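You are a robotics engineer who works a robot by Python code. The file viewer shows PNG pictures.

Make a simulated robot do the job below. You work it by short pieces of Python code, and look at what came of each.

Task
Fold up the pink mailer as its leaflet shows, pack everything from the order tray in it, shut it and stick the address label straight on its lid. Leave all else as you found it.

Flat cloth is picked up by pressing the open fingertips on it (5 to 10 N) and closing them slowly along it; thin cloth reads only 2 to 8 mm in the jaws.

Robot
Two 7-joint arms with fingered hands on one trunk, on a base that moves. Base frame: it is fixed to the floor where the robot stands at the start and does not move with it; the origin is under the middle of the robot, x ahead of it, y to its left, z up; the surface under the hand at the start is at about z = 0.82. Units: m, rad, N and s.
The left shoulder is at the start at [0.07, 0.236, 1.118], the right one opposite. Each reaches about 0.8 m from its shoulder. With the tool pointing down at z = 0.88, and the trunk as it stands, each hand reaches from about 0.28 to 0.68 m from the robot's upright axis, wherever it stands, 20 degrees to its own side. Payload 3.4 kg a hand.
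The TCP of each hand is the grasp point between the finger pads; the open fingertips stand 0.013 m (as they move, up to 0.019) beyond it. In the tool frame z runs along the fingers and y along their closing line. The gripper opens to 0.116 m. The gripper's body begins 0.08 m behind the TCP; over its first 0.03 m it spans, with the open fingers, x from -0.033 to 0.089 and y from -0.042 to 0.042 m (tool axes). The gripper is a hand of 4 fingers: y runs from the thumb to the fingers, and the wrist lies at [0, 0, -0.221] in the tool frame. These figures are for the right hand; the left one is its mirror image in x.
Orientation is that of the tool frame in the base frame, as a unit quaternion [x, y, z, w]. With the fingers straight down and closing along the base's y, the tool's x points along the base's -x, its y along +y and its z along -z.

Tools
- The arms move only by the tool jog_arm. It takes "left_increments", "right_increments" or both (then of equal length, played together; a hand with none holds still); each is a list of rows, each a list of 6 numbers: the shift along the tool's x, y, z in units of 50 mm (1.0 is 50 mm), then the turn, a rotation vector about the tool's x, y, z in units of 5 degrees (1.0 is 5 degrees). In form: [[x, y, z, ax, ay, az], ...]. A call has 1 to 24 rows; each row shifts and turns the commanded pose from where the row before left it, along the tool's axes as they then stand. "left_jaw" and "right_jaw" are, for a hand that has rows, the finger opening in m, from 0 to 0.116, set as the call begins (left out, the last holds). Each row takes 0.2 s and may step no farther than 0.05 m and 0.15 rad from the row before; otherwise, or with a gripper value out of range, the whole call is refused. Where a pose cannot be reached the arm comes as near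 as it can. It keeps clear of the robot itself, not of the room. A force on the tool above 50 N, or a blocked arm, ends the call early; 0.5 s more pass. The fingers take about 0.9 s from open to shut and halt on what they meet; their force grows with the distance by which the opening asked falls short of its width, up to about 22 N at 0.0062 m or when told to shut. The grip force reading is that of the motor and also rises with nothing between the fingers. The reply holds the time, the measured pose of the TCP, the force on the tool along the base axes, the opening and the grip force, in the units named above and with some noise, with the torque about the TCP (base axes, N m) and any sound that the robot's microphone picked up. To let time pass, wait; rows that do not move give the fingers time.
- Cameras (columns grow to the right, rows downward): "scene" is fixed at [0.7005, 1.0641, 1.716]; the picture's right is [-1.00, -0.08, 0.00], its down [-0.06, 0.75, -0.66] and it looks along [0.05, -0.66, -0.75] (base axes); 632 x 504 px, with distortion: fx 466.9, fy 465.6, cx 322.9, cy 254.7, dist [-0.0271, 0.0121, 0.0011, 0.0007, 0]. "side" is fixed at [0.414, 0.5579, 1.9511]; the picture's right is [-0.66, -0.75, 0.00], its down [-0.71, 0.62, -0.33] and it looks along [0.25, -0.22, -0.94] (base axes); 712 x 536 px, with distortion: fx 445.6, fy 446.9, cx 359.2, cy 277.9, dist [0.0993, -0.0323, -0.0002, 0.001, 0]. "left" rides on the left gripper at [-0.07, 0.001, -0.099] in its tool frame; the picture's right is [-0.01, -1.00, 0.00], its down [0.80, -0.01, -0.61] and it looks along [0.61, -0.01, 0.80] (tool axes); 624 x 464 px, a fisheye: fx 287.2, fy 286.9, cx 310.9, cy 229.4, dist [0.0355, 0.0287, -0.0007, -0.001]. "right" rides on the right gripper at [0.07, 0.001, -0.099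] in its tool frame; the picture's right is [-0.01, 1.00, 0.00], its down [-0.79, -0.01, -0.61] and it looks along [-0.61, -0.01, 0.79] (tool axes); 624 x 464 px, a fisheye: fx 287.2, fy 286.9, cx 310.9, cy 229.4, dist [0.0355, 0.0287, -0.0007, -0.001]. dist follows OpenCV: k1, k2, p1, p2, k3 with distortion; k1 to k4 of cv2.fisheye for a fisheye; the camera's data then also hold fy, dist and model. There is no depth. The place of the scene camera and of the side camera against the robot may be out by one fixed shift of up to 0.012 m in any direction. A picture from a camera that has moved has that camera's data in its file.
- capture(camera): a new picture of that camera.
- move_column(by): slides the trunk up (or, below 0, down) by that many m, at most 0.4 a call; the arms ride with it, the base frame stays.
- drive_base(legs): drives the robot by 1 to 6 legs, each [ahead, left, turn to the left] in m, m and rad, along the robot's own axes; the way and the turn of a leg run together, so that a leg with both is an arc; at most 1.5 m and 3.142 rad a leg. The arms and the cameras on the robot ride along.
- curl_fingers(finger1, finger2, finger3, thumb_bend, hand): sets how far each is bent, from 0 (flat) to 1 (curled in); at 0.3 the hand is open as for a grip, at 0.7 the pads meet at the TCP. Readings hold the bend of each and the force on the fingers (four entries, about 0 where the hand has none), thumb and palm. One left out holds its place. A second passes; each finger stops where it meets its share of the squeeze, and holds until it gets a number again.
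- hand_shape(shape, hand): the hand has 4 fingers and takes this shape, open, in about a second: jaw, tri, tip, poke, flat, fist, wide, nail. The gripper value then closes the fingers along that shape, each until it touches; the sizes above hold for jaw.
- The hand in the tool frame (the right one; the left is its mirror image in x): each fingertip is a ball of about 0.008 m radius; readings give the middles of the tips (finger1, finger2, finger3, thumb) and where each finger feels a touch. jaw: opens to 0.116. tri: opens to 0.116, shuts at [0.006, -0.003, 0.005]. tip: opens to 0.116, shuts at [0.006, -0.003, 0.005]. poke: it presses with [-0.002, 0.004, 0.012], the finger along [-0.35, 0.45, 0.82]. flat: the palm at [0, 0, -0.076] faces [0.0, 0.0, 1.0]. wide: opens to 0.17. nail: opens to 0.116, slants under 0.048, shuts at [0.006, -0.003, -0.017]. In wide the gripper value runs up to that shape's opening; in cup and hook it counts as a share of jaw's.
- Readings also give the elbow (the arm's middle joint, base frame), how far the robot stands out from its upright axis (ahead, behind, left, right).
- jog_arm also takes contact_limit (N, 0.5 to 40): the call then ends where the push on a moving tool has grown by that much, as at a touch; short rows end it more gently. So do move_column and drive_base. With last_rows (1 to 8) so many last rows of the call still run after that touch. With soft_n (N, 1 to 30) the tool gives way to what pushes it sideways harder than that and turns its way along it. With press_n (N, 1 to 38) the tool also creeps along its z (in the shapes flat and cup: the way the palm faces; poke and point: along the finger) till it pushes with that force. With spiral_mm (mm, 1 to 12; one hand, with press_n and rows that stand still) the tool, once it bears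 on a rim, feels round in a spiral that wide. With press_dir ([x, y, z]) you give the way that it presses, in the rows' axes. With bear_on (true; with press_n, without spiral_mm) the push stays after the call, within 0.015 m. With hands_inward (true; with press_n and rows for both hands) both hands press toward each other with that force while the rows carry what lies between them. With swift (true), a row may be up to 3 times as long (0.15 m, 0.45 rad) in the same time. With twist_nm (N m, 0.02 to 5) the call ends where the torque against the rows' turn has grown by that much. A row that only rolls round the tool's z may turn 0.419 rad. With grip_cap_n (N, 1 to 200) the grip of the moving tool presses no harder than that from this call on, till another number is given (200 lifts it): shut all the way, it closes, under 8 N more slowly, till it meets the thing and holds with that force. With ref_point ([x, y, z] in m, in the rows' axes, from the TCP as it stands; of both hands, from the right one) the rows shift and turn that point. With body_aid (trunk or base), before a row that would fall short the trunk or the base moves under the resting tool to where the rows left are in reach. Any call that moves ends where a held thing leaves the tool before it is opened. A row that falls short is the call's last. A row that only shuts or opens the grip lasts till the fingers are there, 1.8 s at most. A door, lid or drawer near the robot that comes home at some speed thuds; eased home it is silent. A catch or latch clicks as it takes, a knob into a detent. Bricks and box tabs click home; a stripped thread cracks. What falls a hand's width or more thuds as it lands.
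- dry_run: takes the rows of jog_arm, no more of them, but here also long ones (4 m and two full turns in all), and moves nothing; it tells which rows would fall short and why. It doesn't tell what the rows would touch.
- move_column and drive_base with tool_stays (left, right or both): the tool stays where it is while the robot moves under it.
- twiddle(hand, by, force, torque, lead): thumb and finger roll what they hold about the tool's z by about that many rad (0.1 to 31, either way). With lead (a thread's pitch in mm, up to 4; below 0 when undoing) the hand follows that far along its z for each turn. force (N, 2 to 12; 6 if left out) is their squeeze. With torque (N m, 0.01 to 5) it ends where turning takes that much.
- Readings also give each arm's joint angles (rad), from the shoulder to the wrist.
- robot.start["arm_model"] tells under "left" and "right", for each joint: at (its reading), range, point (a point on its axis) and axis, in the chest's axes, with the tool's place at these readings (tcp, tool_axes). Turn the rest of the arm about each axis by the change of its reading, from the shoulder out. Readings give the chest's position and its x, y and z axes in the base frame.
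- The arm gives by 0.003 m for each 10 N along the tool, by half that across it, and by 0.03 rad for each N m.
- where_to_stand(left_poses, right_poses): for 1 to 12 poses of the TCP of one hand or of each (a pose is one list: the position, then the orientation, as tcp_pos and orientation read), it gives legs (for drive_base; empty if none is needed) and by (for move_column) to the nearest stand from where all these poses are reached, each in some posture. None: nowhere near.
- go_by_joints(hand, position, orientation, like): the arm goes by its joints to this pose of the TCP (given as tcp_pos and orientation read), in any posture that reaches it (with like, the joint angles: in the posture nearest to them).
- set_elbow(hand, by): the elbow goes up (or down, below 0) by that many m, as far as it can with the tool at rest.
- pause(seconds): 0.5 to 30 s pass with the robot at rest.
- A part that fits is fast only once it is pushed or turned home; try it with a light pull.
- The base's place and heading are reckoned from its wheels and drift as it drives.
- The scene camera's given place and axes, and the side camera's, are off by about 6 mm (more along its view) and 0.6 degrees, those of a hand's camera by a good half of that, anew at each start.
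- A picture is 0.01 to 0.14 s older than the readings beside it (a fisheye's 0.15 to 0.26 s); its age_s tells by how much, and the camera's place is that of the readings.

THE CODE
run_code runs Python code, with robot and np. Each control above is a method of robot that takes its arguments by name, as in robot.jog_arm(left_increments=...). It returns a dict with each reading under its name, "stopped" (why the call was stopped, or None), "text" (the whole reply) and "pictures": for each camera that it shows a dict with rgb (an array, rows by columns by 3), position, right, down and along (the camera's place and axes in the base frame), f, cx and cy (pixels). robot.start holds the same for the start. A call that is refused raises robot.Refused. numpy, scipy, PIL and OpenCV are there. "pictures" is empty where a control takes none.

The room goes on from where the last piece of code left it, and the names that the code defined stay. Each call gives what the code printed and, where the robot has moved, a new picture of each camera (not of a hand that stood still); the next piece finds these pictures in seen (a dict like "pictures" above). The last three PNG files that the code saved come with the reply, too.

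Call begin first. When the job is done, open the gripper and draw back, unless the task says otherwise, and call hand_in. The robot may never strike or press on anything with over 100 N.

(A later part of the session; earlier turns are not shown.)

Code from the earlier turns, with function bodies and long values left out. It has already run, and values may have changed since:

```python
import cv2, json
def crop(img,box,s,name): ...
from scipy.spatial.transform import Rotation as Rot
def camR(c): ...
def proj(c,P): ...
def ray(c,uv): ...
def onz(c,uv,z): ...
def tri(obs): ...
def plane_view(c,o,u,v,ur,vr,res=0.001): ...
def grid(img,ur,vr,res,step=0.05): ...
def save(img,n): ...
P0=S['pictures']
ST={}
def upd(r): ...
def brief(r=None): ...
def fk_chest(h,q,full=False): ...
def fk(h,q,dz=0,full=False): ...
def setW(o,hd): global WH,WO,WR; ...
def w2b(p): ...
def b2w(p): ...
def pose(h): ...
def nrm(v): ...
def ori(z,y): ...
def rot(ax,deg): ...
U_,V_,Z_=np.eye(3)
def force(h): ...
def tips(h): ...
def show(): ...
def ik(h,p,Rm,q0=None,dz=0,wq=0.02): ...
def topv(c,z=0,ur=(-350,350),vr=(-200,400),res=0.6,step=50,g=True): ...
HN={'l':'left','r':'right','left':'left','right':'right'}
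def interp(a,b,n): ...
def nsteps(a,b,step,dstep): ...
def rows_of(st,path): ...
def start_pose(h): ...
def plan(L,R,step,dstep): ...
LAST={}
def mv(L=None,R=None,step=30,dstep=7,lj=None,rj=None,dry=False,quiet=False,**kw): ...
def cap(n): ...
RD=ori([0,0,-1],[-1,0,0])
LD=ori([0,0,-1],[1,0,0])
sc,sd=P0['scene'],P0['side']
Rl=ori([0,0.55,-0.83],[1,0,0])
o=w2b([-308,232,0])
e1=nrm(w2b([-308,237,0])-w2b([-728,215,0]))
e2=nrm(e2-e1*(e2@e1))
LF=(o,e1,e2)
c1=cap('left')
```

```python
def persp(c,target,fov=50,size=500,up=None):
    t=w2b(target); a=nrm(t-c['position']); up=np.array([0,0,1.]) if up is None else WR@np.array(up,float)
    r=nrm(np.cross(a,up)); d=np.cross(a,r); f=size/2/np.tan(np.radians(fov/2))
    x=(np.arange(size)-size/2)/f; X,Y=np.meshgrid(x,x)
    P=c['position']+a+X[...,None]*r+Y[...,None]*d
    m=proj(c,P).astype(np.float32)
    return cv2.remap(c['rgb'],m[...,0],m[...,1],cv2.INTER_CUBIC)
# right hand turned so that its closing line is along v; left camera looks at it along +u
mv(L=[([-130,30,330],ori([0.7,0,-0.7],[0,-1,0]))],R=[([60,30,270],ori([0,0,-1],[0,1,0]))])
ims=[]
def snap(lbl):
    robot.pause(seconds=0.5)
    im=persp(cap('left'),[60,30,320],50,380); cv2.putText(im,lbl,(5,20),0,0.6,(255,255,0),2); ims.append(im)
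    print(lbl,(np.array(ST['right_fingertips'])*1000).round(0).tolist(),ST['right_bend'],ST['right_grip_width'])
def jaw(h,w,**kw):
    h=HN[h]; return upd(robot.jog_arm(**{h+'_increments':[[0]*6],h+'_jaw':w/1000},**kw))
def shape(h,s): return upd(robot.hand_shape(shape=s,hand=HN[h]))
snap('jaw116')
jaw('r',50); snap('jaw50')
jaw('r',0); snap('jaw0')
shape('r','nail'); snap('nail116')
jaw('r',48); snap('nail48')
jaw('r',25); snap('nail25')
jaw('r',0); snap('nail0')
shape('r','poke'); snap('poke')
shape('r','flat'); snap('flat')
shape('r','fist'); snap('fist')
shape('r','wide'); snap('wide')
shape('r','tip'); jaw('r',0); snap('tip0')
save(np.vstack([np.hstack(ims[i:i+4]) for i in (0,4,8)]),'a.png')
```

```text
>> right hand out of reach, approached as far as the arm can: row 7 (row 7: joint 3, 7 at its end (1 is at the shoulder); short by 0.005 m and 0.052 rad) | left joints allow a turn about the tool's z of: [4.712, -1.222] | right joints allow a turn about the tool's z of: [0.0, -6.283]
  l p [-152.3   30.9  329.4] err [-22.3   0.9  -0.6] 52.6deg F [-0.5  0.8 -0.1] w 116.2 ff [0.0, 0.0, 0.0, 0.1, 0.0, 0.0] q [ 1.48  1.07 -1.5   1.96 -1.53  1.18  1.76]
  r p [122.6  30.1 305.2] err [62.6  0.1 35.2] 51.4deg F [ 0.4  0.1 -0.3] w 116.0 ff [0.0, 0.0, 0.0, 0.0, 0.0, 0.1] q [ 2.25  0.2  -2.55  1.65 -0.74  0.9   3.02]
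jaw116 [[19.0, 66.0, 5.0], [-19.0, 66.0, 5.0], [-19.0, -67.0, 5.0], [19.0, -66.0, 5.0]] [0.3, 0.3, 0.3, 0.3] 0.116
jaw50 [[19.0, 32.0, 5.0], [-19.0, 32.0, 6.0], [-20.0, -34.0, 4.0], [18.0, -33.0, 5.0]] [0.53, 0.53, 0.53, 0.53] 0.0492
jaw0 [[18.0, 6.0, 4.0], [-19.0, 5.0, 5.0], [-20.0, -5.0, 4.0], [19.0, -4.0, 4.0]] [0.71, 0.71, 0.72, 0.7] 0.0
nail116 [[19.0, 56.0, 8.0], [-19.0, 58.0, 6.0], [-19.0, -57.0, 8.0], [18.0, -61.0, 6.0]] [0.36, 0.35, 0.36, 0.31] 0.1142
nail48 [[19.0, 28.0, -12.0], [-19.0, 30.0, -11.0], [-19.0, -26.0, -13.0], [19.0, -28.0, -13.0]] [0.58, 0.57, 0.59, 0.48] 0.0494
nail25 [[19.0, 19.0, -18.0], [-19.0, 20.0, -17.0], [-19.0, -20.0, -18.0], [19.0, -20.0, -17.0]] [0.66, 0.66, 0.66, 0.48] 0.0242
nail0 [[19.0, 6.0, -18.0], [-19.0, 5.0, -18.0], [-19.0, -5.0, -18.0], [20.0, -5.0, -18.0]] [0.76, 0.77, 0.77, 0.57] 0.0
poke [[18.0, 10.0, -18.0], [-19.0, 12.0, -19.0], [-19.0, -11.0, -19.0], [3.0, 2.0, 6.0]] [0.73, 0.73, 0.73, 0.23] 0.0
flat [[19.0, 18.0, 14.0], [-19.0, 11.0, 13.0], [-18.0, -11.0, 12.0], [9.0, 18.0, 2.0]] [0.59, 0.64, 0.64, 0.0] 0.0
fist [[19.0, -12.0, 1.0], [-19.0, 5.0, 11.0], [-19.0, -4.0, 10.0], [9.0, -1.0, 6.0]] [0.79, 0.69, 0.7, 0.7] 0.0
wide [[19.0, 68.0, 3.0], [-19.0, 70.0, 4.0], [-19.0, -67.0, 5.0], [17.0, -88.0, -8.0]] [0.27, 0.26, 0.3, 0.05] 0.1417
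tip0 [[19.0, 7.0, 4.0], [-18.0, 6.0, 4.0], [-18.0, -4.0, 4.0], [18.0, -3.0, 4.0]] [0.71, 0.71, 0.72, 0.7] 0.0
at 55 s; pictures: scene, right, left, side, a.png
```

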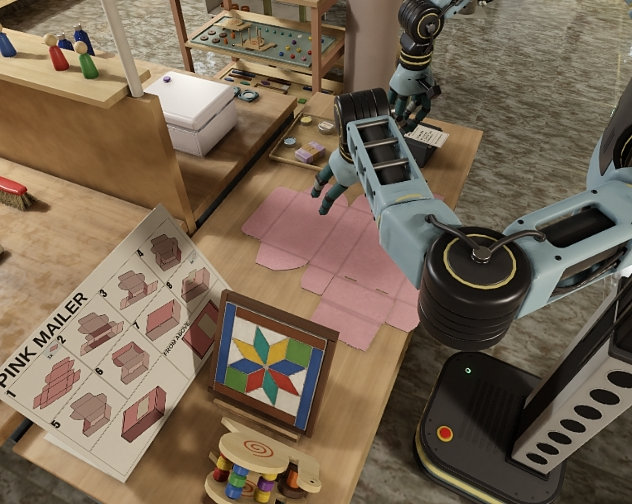

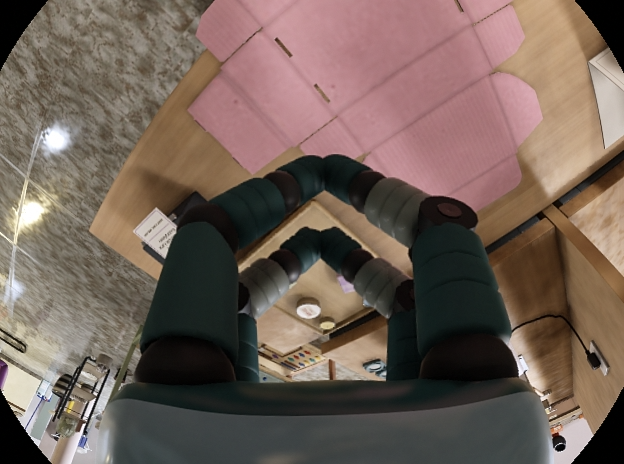

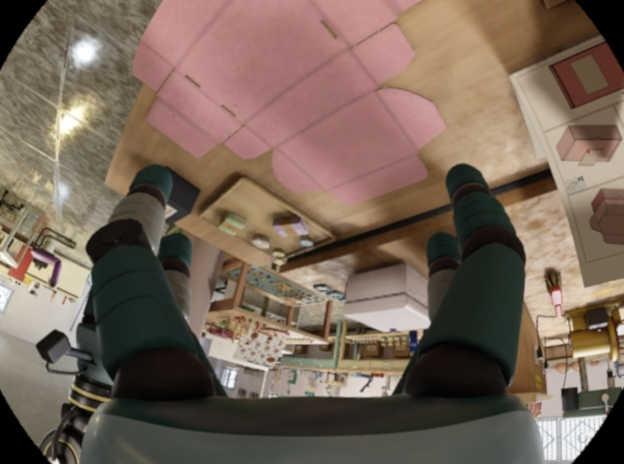

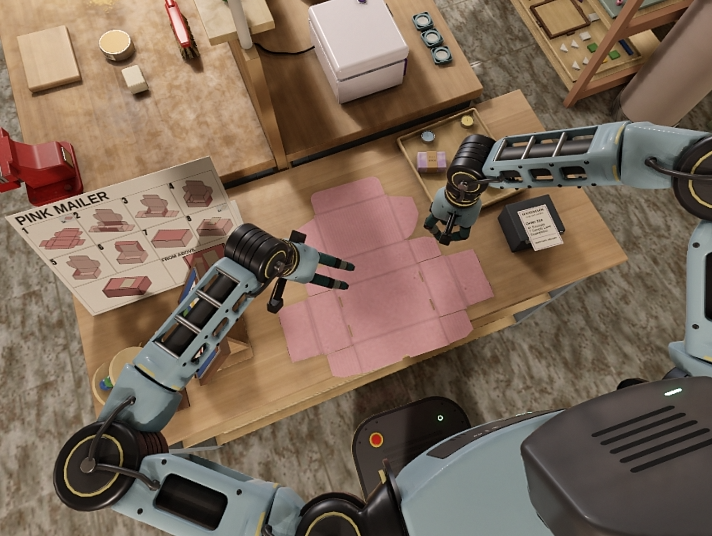

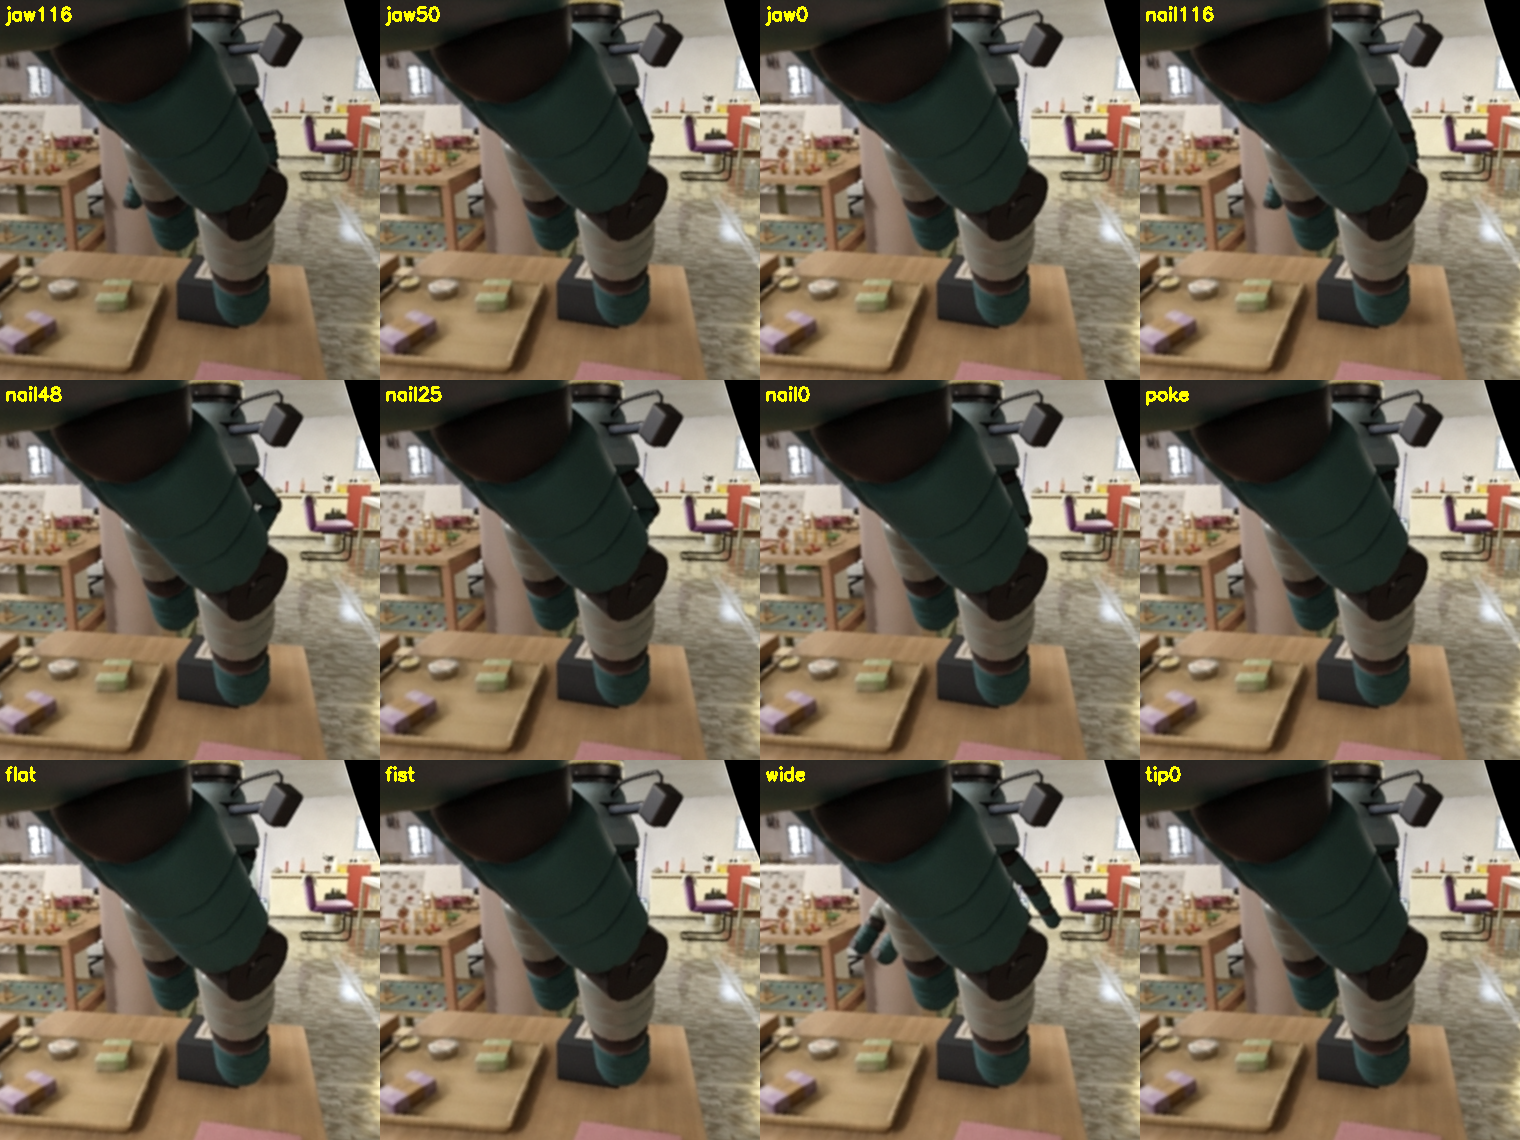

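```python
shape('r','jaw'); jaw('r',116)
RO=ori([0,0,-1],[0,-1,0]); LO=ori([0,0,-1],[0,-1,0])
r=mv(R=[([120,30,300],RD),([60,30,270],RO)],dry=True); print({k:v for k,v in r.items() if k not in ('pictures','text')})
mv(R=[([120,30,300],RD),([60,30,270],RO)])
mv(L=[([-90,30,310],ori([0.8,0,-0.6],[0,-1,0]))])
```

```text
every row is in reach
right fingertips at the last pose, as now bent (base frame): [[0.54, 0.22, 1.085], [0.554, 0.256, 1.085], [0.674, 0.204, 1.085], [0.661, 0.17, 1.085]]
{'stopped': None, 'every row is in reach': '', 'right fingertips at the last pose, as now bent (base frame)': [[0.54, 0.22, 1.085], [0.554, 0.256, 1.085], [0.674, 0.204, 1.085], [0.661, 0.17, 1.085]]}
  >> right joints allow a turn about the tool's z of: [2.094, -4.014]
  r p [ 59.2  29.4 270.3] err [-0.8 -0.6  0.3] 0.4deg F [-0.1  0.2 -0.2] w 116.0 ff [0.1, 0.1, 0.0, 0.1, 0.0, 0.1] q [ 1.83  0.27 -2.08  1.52 -1.27  1.16  1.11]
  >> left joints allow a turn about the tool's z of: [3.491, -3.316]
  l p [-88.6  30.4 309.1] err [ 1.4  0.4 -0.9] 0.5deg F [ 0.3 -0.2  1. ] w 116.2 ff [0.1, 0.1, 0.1, 0.0, 0.1, 0.0] q [ 1.11  1.   -1.31  1.7  -0.98  0.97  0.38]
at 63 s; pictures: scene, right, left, side
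```

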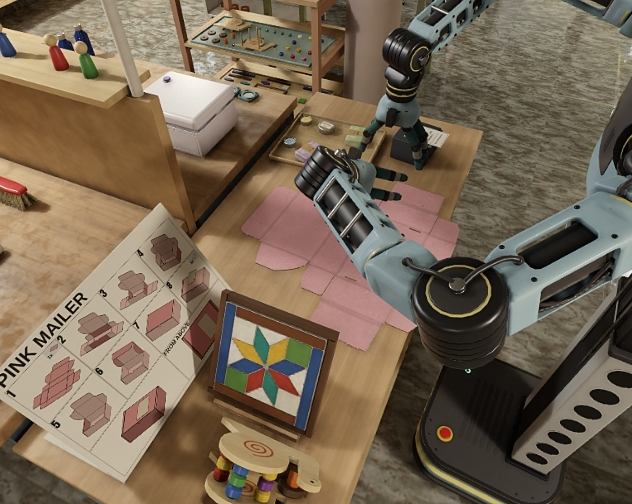

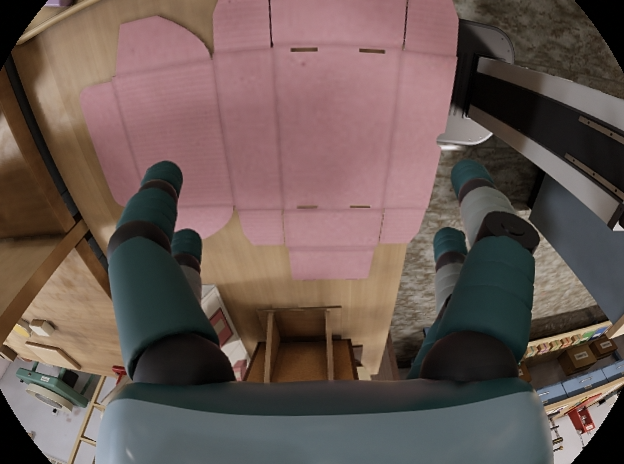

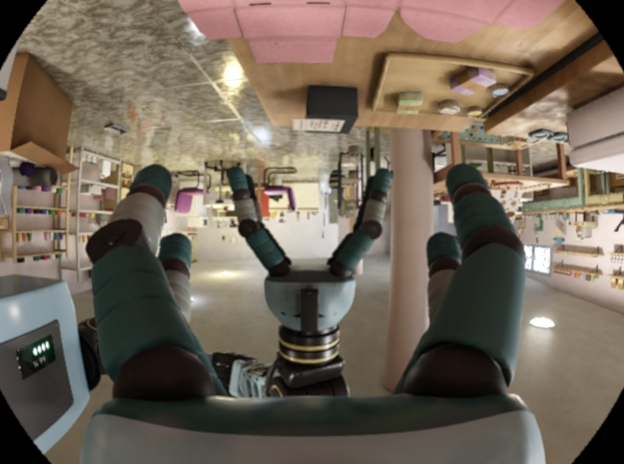

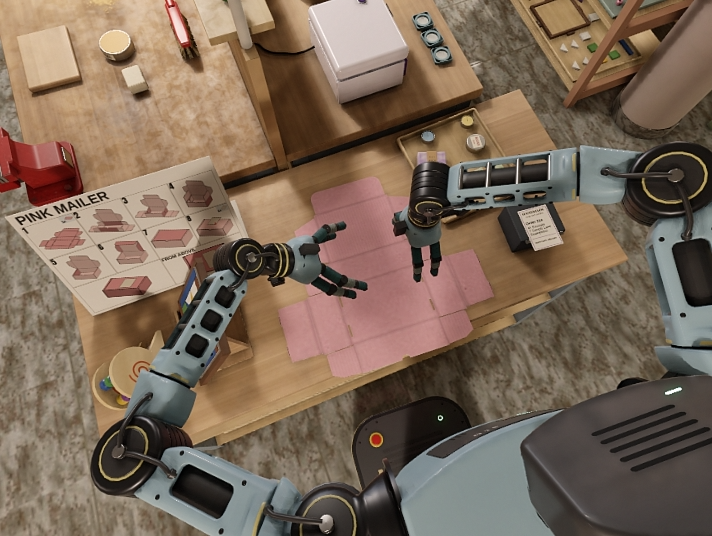

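```python
mv(L=[([-40,30,300],ori([0.8,0,-0.6],[0,-1,0]))])
ims=[]
def snap(lbl):
    upd(robot.pause(seconds=0.5)); c=cap('left'); p,Rm=pose('right')
    im=plane_view(c,w2b(p-19*Rm[:,0]),WR@Rm[:,1],-WR@Rm[:,2],(-0.1,0.1),(-0.03,0.17),0.0005)
    im=(255*(im/255.)**0.7).astype(np.uint8)
    im=grid(im,(-0.1,0.1),(-0.03,0.17),0.0005,0.02); cv2.putText(im,lbl,(25,40),0,0.6,(255,0,0),2); ims.append(im)
    print(lbl,(np.array(ST['right_fingertips'])*1000).round(0).tolist(),ST['right_bend'],ST['right_grip_width'])
def curl(h,f1=None,f2=None,f3=None,th=None):
    a={k:v for k,v in dict(finger1=f1,finger2=f2,finger3=f3,thumb_bend=th).items() if v is not None}
    return upd(robot.curl_fingers(hand=HN[h],**a))
snap('jaw116')
jaw('r',50); snap('jaw50')
jaw('r',0); snap('jaw0')
shape('r','nail'); snap('nail116')
jaw('r',48); snap('nail48')
jaw('r',0); snap('nail0')
shape('r','poke'); snap('poke')
shape('r','flat'); snap('flat')
shape('r','wide'); jaw('r',170); snap('wide')
shape('r','jaw'); curl('r',0,0,0,0); snap('curl0')
curl('r',0,0,0.7,0.7); snap('0 0 .7 .7')
curl('r',0,0,1,1); snap('0 0 1 1')
save(np.vstack([np.hstack(ims[i:i+4]) for i in (0,4,8)]),'a.png')
```

```text
>> left joints allow a turn about the tool's z of: [3.491, -3.316]
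  l p [-41.9  29.  301.1] err [-1.9 -1.   1.1] 0.2deg F [-0.2 -0.2 -0.2] w 116.2 ff [0.0, 0.0, 0.1, 0.0, 0.1, 0.0] q [ 1.13  0.89 -1.35  1.71 -1.08  0.88  0.48]
jaw116 [[18.0, 65.0, 5.0], [-18.0, 67.0, 6.0], [-19.0, -65.0, 5.0], [18.0, -66.0, 5.0]] [0.3, 0.3, 0.3, 0.3] 0.116
jaw50 [[19.0, 33.0, 5.0], [-20.0, 32.0, 5.0], [-19.0, -33.0, 5.0], [18.0, -34.0, 5.0]] [0.53, 0.53, 0.53, 0.53] 0.0494
jaw0 [[19.0, 5.0, 4.0], [-19.0, 3.0, 4.0], [-19.0, -6.0, 4.0], [18.0, -4.0, 4.0]] [0.71, 0.72, 0.71, 0.7] 0.0001
nail116 [[19.0, 66.0, 4.0], [-19.0, 66.0, 5.0], [-19.0, -66.0, 5.0], [18.0, -66.0, 5.0]] [0.3, 0.3, 0.3, 0.3] 0.1158
nail48 [[19.0, 28.0, -14.0], [-19.0, 29.0, -14.0], [-19.0, -29.0, -14.0], [19.0, -28.0, -13.0]] [0.58, 0.58, 0.58, 0.48] 0.0477
nail0 [[20.0, 6.0, -18.0], [-19.0, 5.0, -17.0], [-19.0, -5.0, -19.0], [19.0, -4.0, -19.0]] [0.77, 0.77, 0.77, 0.57] 0.0002
poke [[19.0, 13.0, -21.0], [-19.0, 12.0, -21.0], [-19.0, -13.0, -21.0], [2.0, 0.0, 6.0]] [0.73, 0.73, 0.73, 0.7] 0.0002
flat [[19.0, 18.0, 14.0], [-18.0, 10.0, 14.0], [-19.0, -10.0, 14.0], [8.0, 18.0, 4.0]] [0.59, 0.64, 0.64, 0.0] 0.0002
wide [[20.0, 93.0, -12.0], [-19.0, 95.0, -13.0], [-19.0, -94.0, -14.0], [19.0, -91.0, -11.0]] [0.0, 0.0, 0.0, 0.11] 0.1666
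curl0 [[20.0, 91.0, -11.0], [-20.0, 93.0, -12.0], [-19.0, -91.0, -11.0], [19.0, -92.0, -11.0]] [0.0, 0.0, 0.01, 0.06] 0.1689
0 0 .7 .7 [[20.0, 91.0, -11.0], [-20.0, 93.0, -12.0], [-20.0, -22.0, 11.0], [19.0, -8.0, 6.0]] [0.0, 0.0, 0.58, 0.7] 0.0866
0 0 1 1 [[20.0, 91.0, -11.0], [-20.0, 93.0, -12.0], [-19.0, 16.0, -11.0], [19.0, 25.0, -23.0]] [0.0, 0.0, 0.84, 1.0] 0.0531
at 89 s; pictures: scene, right, left, side, a.png
```

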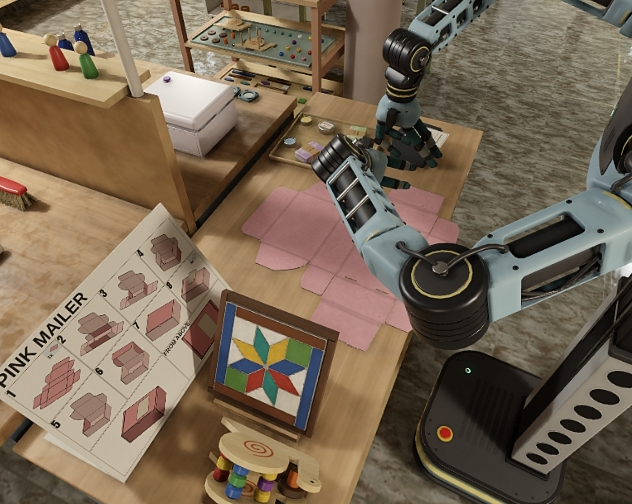

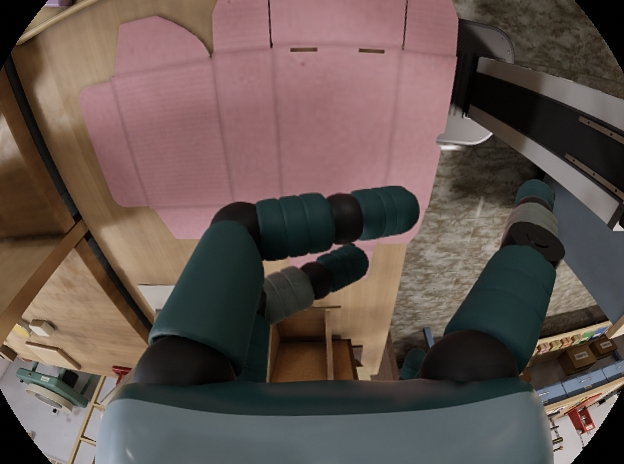

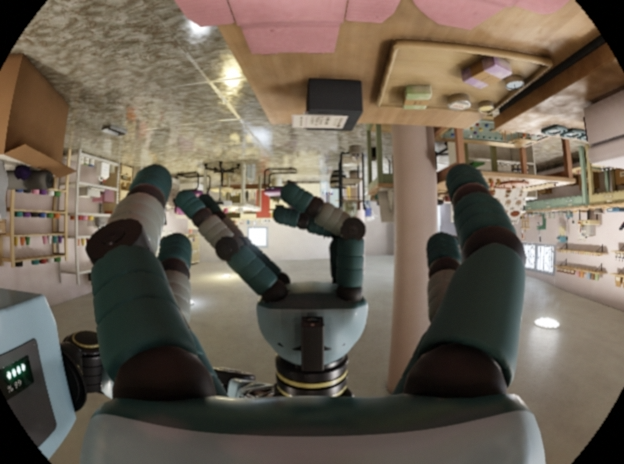

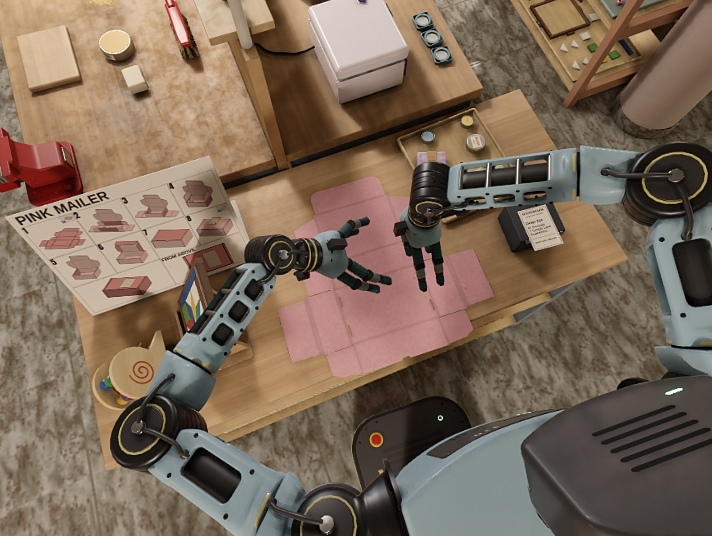

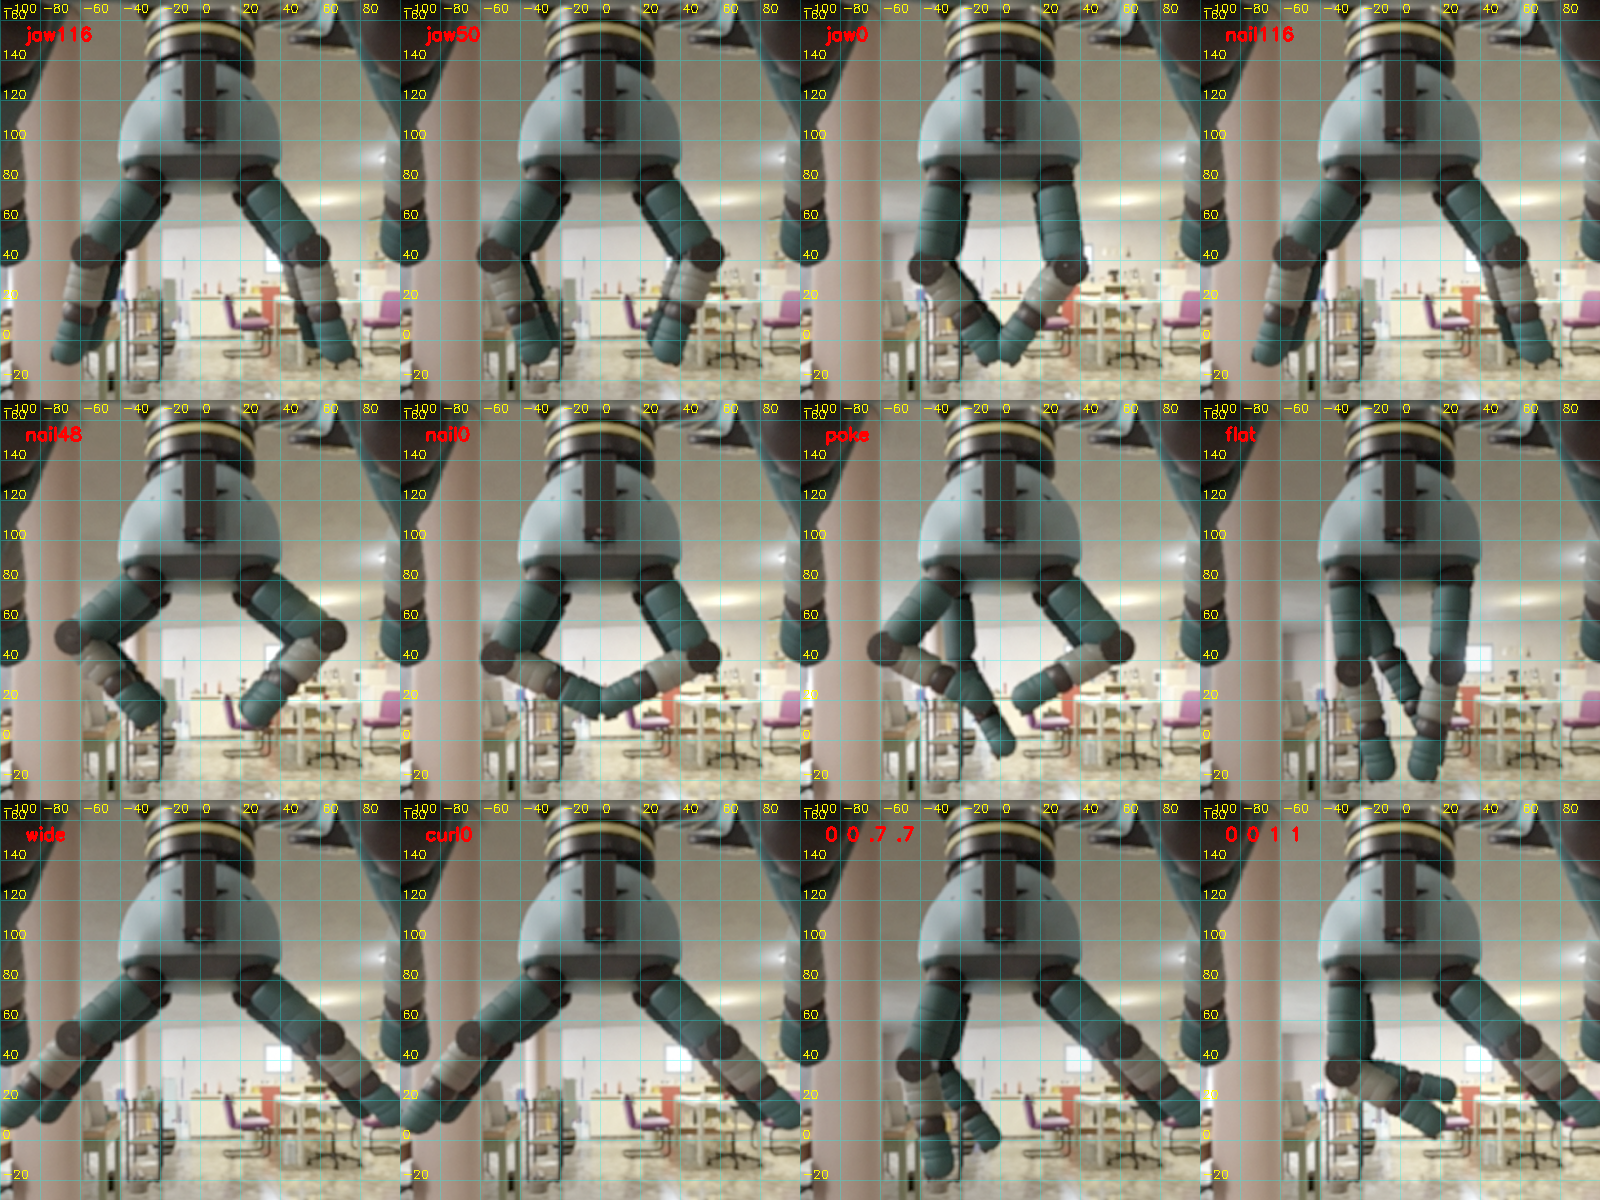

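```python
def reach(L=None,R=None,step=30,dstep=7):
    st,paths=plan(L,R,step,dstep); n=len(next(iter(paths.values())))
    idx=np.unique(np.linspace(0,n-1,min(n,24)).round().astype(int))
    r=robot.dry_run(**{h+'_increments':rows_of(st[h],[paths[h][i] for i in idx]) for h in paths})
    ok='every row is in reach' in r['text']
    if not ok: print('DRY:',r['text'])
    return ok
def go(L=None,R=None,**kw):
    if not reach(L,R): raise RuntimeError('not in reach')
    return mv(L,R,**kw)
_mv_src=mv
shape('r','jaw'); jaw('r',116)
go(L=[([-250,0,330],LO)])
VIEWS={'left':[],'right':[]}
def view(h):
    upd(robot.pause(seconds=0.6)); c=dict(cap(h)); c['tool']=pose(h); VIEWS[h].append(c); return c
def yawR(h,a):
    # a = 0: camera outward ; +90: camera toward robot ; -90: camera ahead
    return rot(Z_,-a if h=='right' else a)@RO
for p,a in [([30,0,200],0),([40,60,120],45),([0,0,170],90),([120,0,130],90),([60,60,170],-45),([60,0,140],-90),([180,20,110],0)]:
    go(R=[(p,yawR('right',a))],quiet=True); view('right')
save(np.vstack([np.hstack([topv(c,z=0,ur=(-300,300),vr=(-170,390),res=1.5) for c in VIEWS['right'][i:i+3]]) for i in (0,3)]),'a.png')
```

```text
>> left joints allow a turn about the tool's z of: [3.84, -2.094]
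  l p [-250.3    0.3  329.4] err [-0.3  0.3 -0.6] 0.7deg F [-0.9 -0.1  0.2] w 116.2 ff [0.1, 0.0, 0.1, 0.0, 0.1, 0.0] q [ 1.52  1.11 -1.51  1.93 -1.59  1.58  0.84]
  >> right joints allow a turn about the tool's z of: [1.92, -4.189]
  >> right joints allow a turn about the tool's z of: [1.396, -4.712]
  >> right joints allow a turn about the tool's z of: [0.175, -5.76]
  >> right joints allow a turn about the tool's z of: [0.349, -5.585]
  >> right joints allow a turn about the tool's z of: [2.793, -3.142]
  >> right joints allow a turn about the tool's z of: [3.316, -2.618]
  >> right joints allow a turn about the tool's z of: [1.92, -3.84]
at 113 s; pictures: scene, right, left, side, a.png
```

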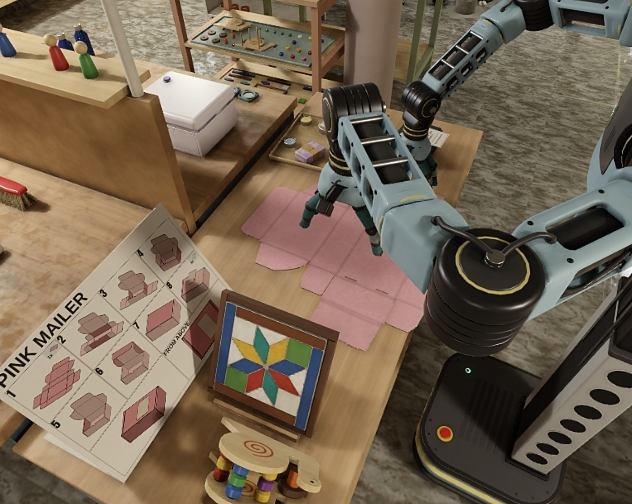

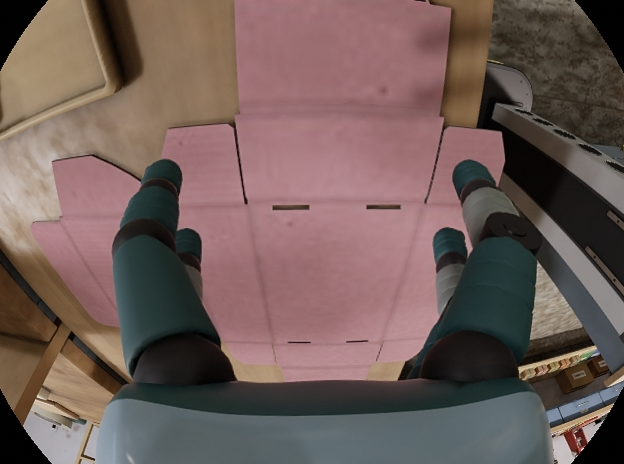

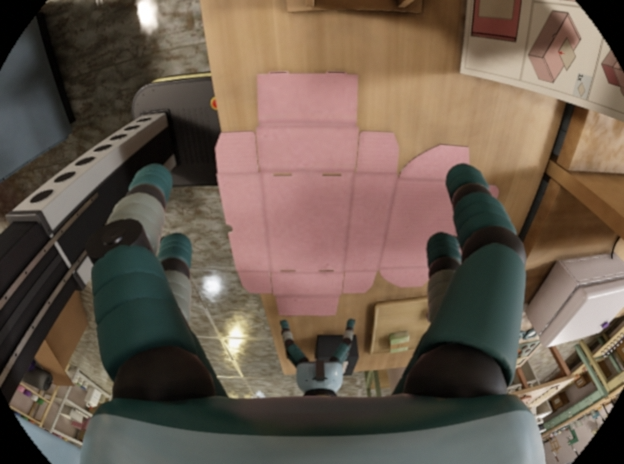

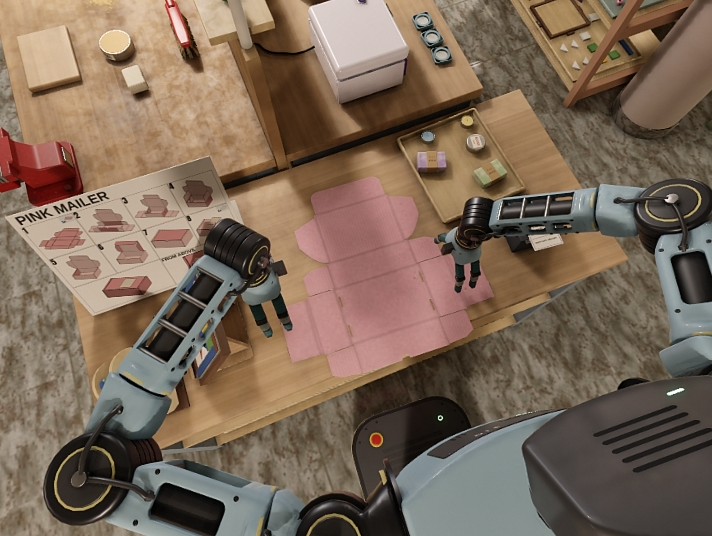

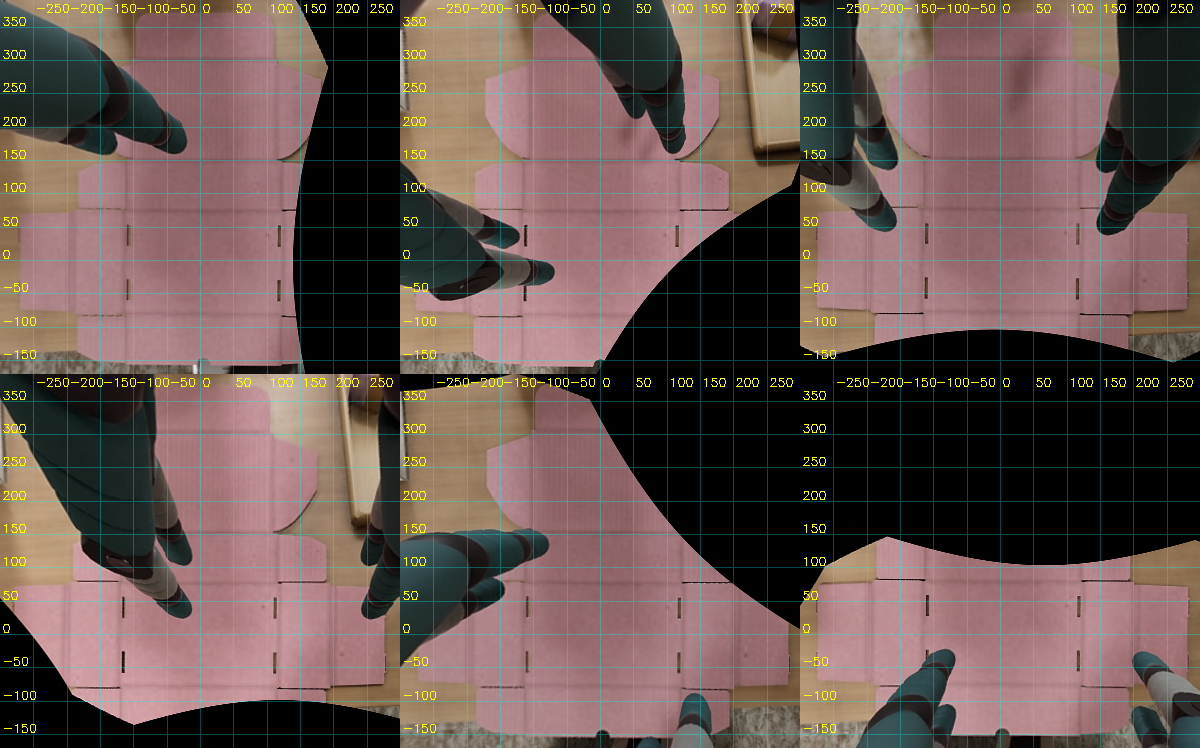

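```python
import re
def mv(L=None,R=None,step=30,dstep=7,lj=None,rj=None,quiet=False,**kw):
    st,paths=plan(L,R,step,dstep); n=len(next(iter(paths.values())))
    nc=int(np.ceil(n/24)); b=np.linspace(0,n,nc+1).round().astype(int)
    for c in range(nc):
        a=dict(kw)
        for h in paths:
            s0=st[h] if c==0 else paths[h][b[c]-1]
            a[h+'_increments']=rows_of(s0,paths[h][b[c]:b[c+1]])
        if lj is not None: a['left_jaw']=lj/1000
        if rj is not None: a['right_jaw']=rj/1000
        r=upd(robot.jog_arm(**a)); LAST['r']=r
        extra=notes(r)
        if extra: print('  >>',' | '.join(extra))
        if r['stopped'] or 'out of reach' in r['text']: print('STOP',r['stopped']); break
    if not quiet:
        for h in paths:
            p,Rm=pose(h); e=p-paths[h][-1][0]
            print(' ',h[0],'p',p.round(1),'err',e.round(1),'%.1fdeg'%np.degrees(Rot.from_matrix(Rm.T@paths[h][-1][1]).magnitude()),'F',force(h).round(1),'w',round(ST[h+'_grip_width']*1000,1),'ff',ST[h+'_finger forces'],'q',np.round(ST[h+'_joint angles'],2))
    return r
def notes(r):
    return [l for l in r['text'].split('\n') if not (l.startswith(('left_','right_','clock','trunk travel','robot x','stands out','chest')) or 'joints allow a turn' in l)]
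def avg(h,n=4):
    a=[];f=[];t=[]
    for i in range(n):
        upd(robot.pause(seconds=0.5)); a.append(pose(h)[0]); f.append(force(h)); t.append(tips(h))
    return np.mean(a,0),np.mean(f,0),np.mean(t,0)
def touch(h,p,Rm,lim=2,step=2,**kw):
    return mv(**{'L' if HN[h]=='left' else 'R':[(p,Rm)]},step=step,contact_limit=lim,**kw)
go(R=[([240,112,60],RO),([240,112,28],RO)],rj=0)
touch('r',[240,112,0],RO); print(LAST['r']['text']); print(avg('right'), ST['right_finger forces'])
go(R=[([240,112,60],RO),([40,0,60],RO),([40,0,28],RO)])
touch('r',[40,0,0],RO); print(avg('right'), ST['right_finger forces'])
go(R=[([40,0,60],RO)])
```

```text
r p [240.8 112.1  29.2] err [0.8 0.1 1.2] 0.1deg F [0.3 0.7 0. ] w 72.5 ff [0.1, 0.0, 0.0, 0.0, 0.0, 0.0] q [ 1.05  0.06 -1.85  0.16 -1.35  1.01  0.1 ]
  >> right hand out of reach, approached as far as the arm can: row 11 (row 11: the arm is stretched; short by 0.004 m and 0.0 rad)
STOP None
  r p [239.4 104.9  16. ] err [-0.6 -7.1 16. ] 0.1deg F [ 0.1 -0.5 -0.5] w 0.1 ff [0.0, 0.0, 0.0, 0.0, 0.0, 0.0] q [ 1.03  0.03 -1.93  0.11 -1.26  0.99  0.08]
clock: 118.4
left_tcp_pos: [0.6998, 0.5118, 1.15]
left_orientation: [-0.554, 0.832, -0.003, 0.0]
left_ft_force: [1.2, 0.5, 0.0]
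left_moment: [0.03, -0.02, 0.0]
left_grip_width: 0.1162
left_grip_force: 0.0
left_shape: jaw
left_bend: [0.3, 0.3, 0.3, 0.3]
left_finger forces: [0.0, 0.0, 0.0, 0.1, 0.1, 0.1]
left_fingertips: [[-0.0193, 0.0657, 0.0046], [0.0187, 0.0659, 0.0043], [0.0195, -0.0657, 0.0052], [-0.0197, -0.066, 0.0043]]
left_joint angles: [1.506, 1.108, -1.484, 1.929, -1.592, 1.6, 0.836]
left_elbow: [0.5677, 0.7893, 1.361]
right_tcp_pos: [0.6064, 0.0186, 0.836]
right_orientation: [-0.552, 0.834, 0.0, 0.001]
right_ft_force: [-0.5, 0.1, -0.5]
right_moment: [0.0, 0.01, -0.05]
right_grip_width: 0.0001
right_grip_force: 21.9
right_shape: jaw
right_bend: [0.71, 0.71, 0.72, 0.7]
right_finger forces: [0.0, 0.0, 0.0, 0.0, 0.0, 0.0]
right_fingertips: [[0.019, 0.0061, 0.0045], [-0.0185, 0.0045, 0.0043], [-0.0191, -0.0046, 0.0046], [0.0192, -0.0035, 0.0035]]
right_joint angles: [1.028, 0.031, -1.927, 0.112, -1.26, 0.988, 0.075]
right_elbow: [0.3659, 0.1316, 1.2191]
right hand out of reach, approached as far as the arm can: row 11 (row 11: the arm is stretched; short by 0.004 m and 0.0 rad)
right joints allow a turn about the tool's z of: [2.967, -3.142]
trunk travel left (down, up): [-0.875, 0.065]
robot x, y, heading: [0.1852, 0.4472, -0.412]
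stands out: [0.61, 0.263, 0.535, 0.317]
chest position: [0.1842, 0.4473, 1.3672]
chest axes: [[0.9158, -0.4017, -0.0031], [0.4017, 0.9158, -0.0007], [0.0031, -0.0006, 1.0]]
(array([239.4024, 105.0177,  16.    ]), array([-0.3055, -0.0477, -0.1   ]), array([[258.386 ,  98.8952,  11.4616],
       [220.8887, 100.5492,  11.7259],
       [220.3014, 109.6504,  11.4369],
       [258.7003, 108.3944,  11.7716]])) [0.0, 0.0, 0.0, 0.0, 0.0, 0.0]
  r p [39.  -1.3 28. ] err [-1.  -1.3  0. ] 0.3deg F [ 0.8 -0.2  1.3] w 0.1 ff [0.0, 0.0, 0.0, 0.1, 0.0, 0.0] q [ 1.22  0.05 -2.13  1.05 -1.64  0.91  1.12]
  >> stopped in row 8 (right hand): the force on the tool changed by as much as was asked; the commanded pose now lies on the row's line, as far along as the tool got
STOP stopped in row 8 (right hand): the force on the tool changed by as much as was asked; the commanded pose now lies on the row's line, as far along as the tool got
  r p [40.8 -1.1 15.8] err [ 0.8 -1.1 15.8] 0.3deg F [-0.6 -0.8 -0.4] w 0.1 ff [0.1, 0.0, 0.0, 0.0, 0.0, 0.1] q [ 1.18  0.03 -2.13  1.   -1.63  0.9   1.09]
(array([41.2832,  0.0016, 16.725 ]), array([-0.2409, -0.2647, -0.225 ]), array([[60.3086, -6.0633, 12.2852],
       [22.8061, -4.5133, 12.3433],
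       [22.1951,  4.5866, 12.0612],
       [60.5948,  3.4364, 12.6075]])) [0.0, 0.0, 0.0, 0.0, 0.0, 0.1]
  r p [39.6 -0.7 60.5] err [-0.4 -0.7  0.5] 0.3deg F [-0.8  0.3  0.5] w 0.1 ff [0.0, 0.0, 0.0, 0.0, 0.1, 0.1] q [ 1.3   0.11 -2.11  1.19 -1.64  0.95  1.17]
at 129 s; pictures: scene, right, side
```

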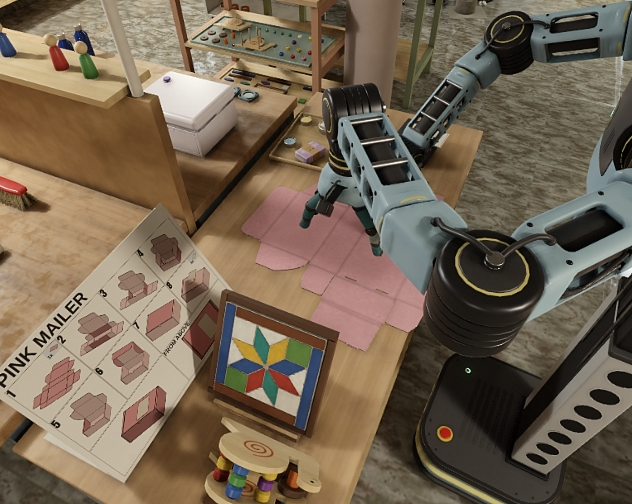

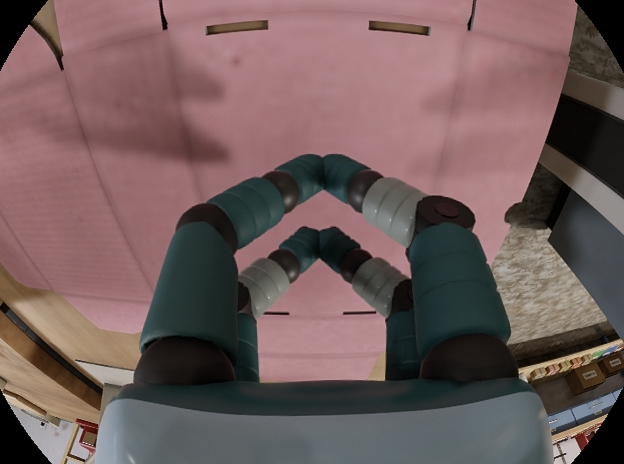

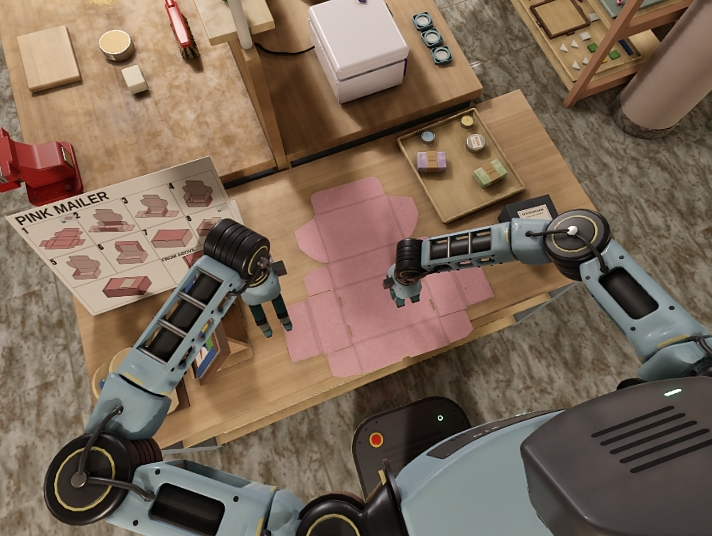

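```python
r=upd(robot.move_column(by=-0.11,tool_stays='both')); print(notes(r)); show()
def press(h,n=3,rows=4,**kw):
    h=HN[h]; r=upd(robot.jog_arm(**{h+'_increments':[[0]*6]*rows},press_n=n,**kw)); LAST['r']=r
    print('  press>>',notes(r),pose(h)[0].round(1),force(h).round(1),ST[h+'_finger forces']); return r
for uv in [(240,112),(40,0)]:
    go(R=[([*uv,60],RO),([*uv,20],RO)],quiet=True)
    press('r',3,8,bear_on=True); print(avg('right'), ST['right_finger forces'])
    go(R=[([*uv,60],RO)])
```

```text
[]
t 131.4 stopped None chestz 1.2573
  l p [-249.7   -0.7  328.6] z [ 0.    0.01 -1.  ] y [ 0.   -1.   -0.01] F [-0.9 -0.8 -0.2] w 116.2 jaw ff [0.0, 0.1, 0.0, 0.0, 0.1, 0.1] q [ 1.71  1.05 -1.38  1.85 -1.42  1.84  0.84]
  r p [38.5 -1.5 61.5] z [-0. -0. -1.] y [ 0. -1.  0.] F [ 0.4 -0.8  0.8] w 0.1 jaw ff [0.0, 0.0, 0.1, 0.0, 0.1, 0.1] q [ 1.55  0.24 -2.03  1.5  -1.56  1.1   1.25]
  press>> [] [241.3 113.6  14.8] [-0.4  0.7  2.9] [0.1, 0.0, 0.0, 0.0, 0.0, 0.1]
(array([241.296 , 113.6353,  14.8   ]), array([-0.1372,  0.132 ,  3.7   ]), array([[260.2769, 107.4762,  10.3   ],
       [222.7821, 109.193 ,  10.5   ],
       [222.2104, 118.2948,  10.2   ],
       [260.6065, 116.9752,  10.6   ]])) [0.1, 0.0, 0.1, 0.0, 0.1, 0.0]
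  r p [241.  113.8  59.5] err [ 1.   1.8 -0.5] 0.2deg F [ 0.4 -0.5 -0.3] w 0.1 ff [0.0, 0.0, 0.1, 0.0, 0.0, 0.0] q [ 1.48  0.52 -1.97  1.11 -1.44  1.14  0.56]
  press>> [] [39.7 -3.5 17. ] [0.1 0.1 2. ] [0.0, 0.0, 0.1, 0.1, 0.0, 0.0]
(array([39.6964, -3.6279, 17.    ]), array([ 0.4879, -0.2552,  2.5   ]), array([[58.6811, -9.7854, 12.5138],
       [21.1855, -8.0839, 12.701 ],
       [20.6101,  1.0172, 12.3882],
       [59.0066, -0.2858, 12.8008]])) [0.1, 0.0, 0.1, 0.0, 0.1, 0.0]
  r p [38.5  1.6 58. ] err [-1.5  1.6 -2. ] 0.4deg F [ 0.3 -0.1 -0.2] w 0.1 ff [0.0, 0.0, 0.0, 0.0, 0.0, 0.1] q [ 1.5   0.24 -1.99  1.47 -1.6   1.13  1.24]
at 147 s; pictures: scene, side
```

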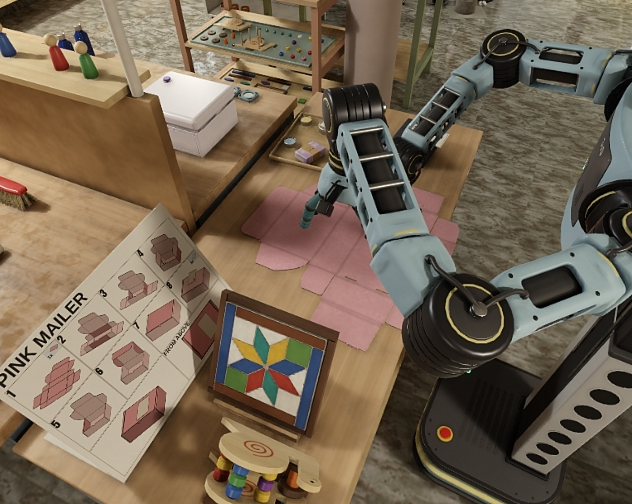

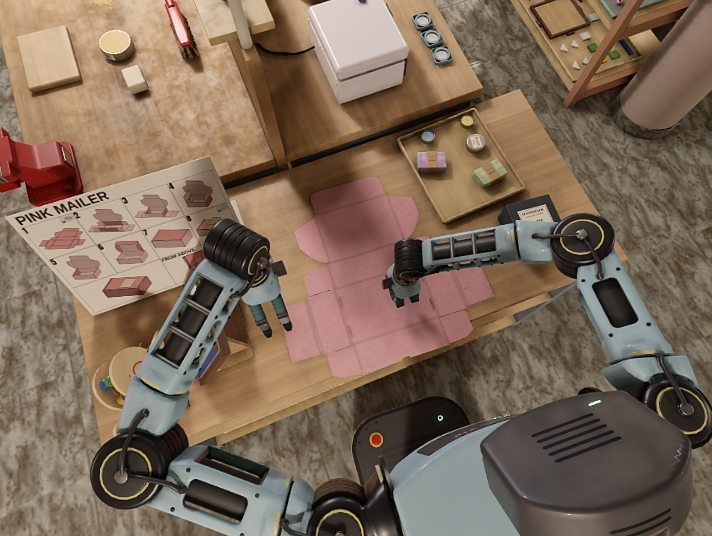

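```python
go(R=[([60,0,150],RO),([250,-20,260],RO)],rj=116,quiet=True)
for p,a in [([-180,20,130],0),([-30,0,200],0),([-40,60,120],45),([0,0,170],85),([-120,0,130],90),([-60,60,170],-45),([-60,0,140],-90),([-100,0,80],0)]:
    go(L=[(p,yawR('left',a))],quiet=True); view('left')
save(np.vstack([np.hstack([topv(c,z=4,ur=(-300,300),vr=(-170,390),res=1.5) for c in VIEWS['left'][i:i+4]]) for i in (0,4)]),'a.png')
```

```text
at 176 s; pictures: scene, right, left, side, a.png
```

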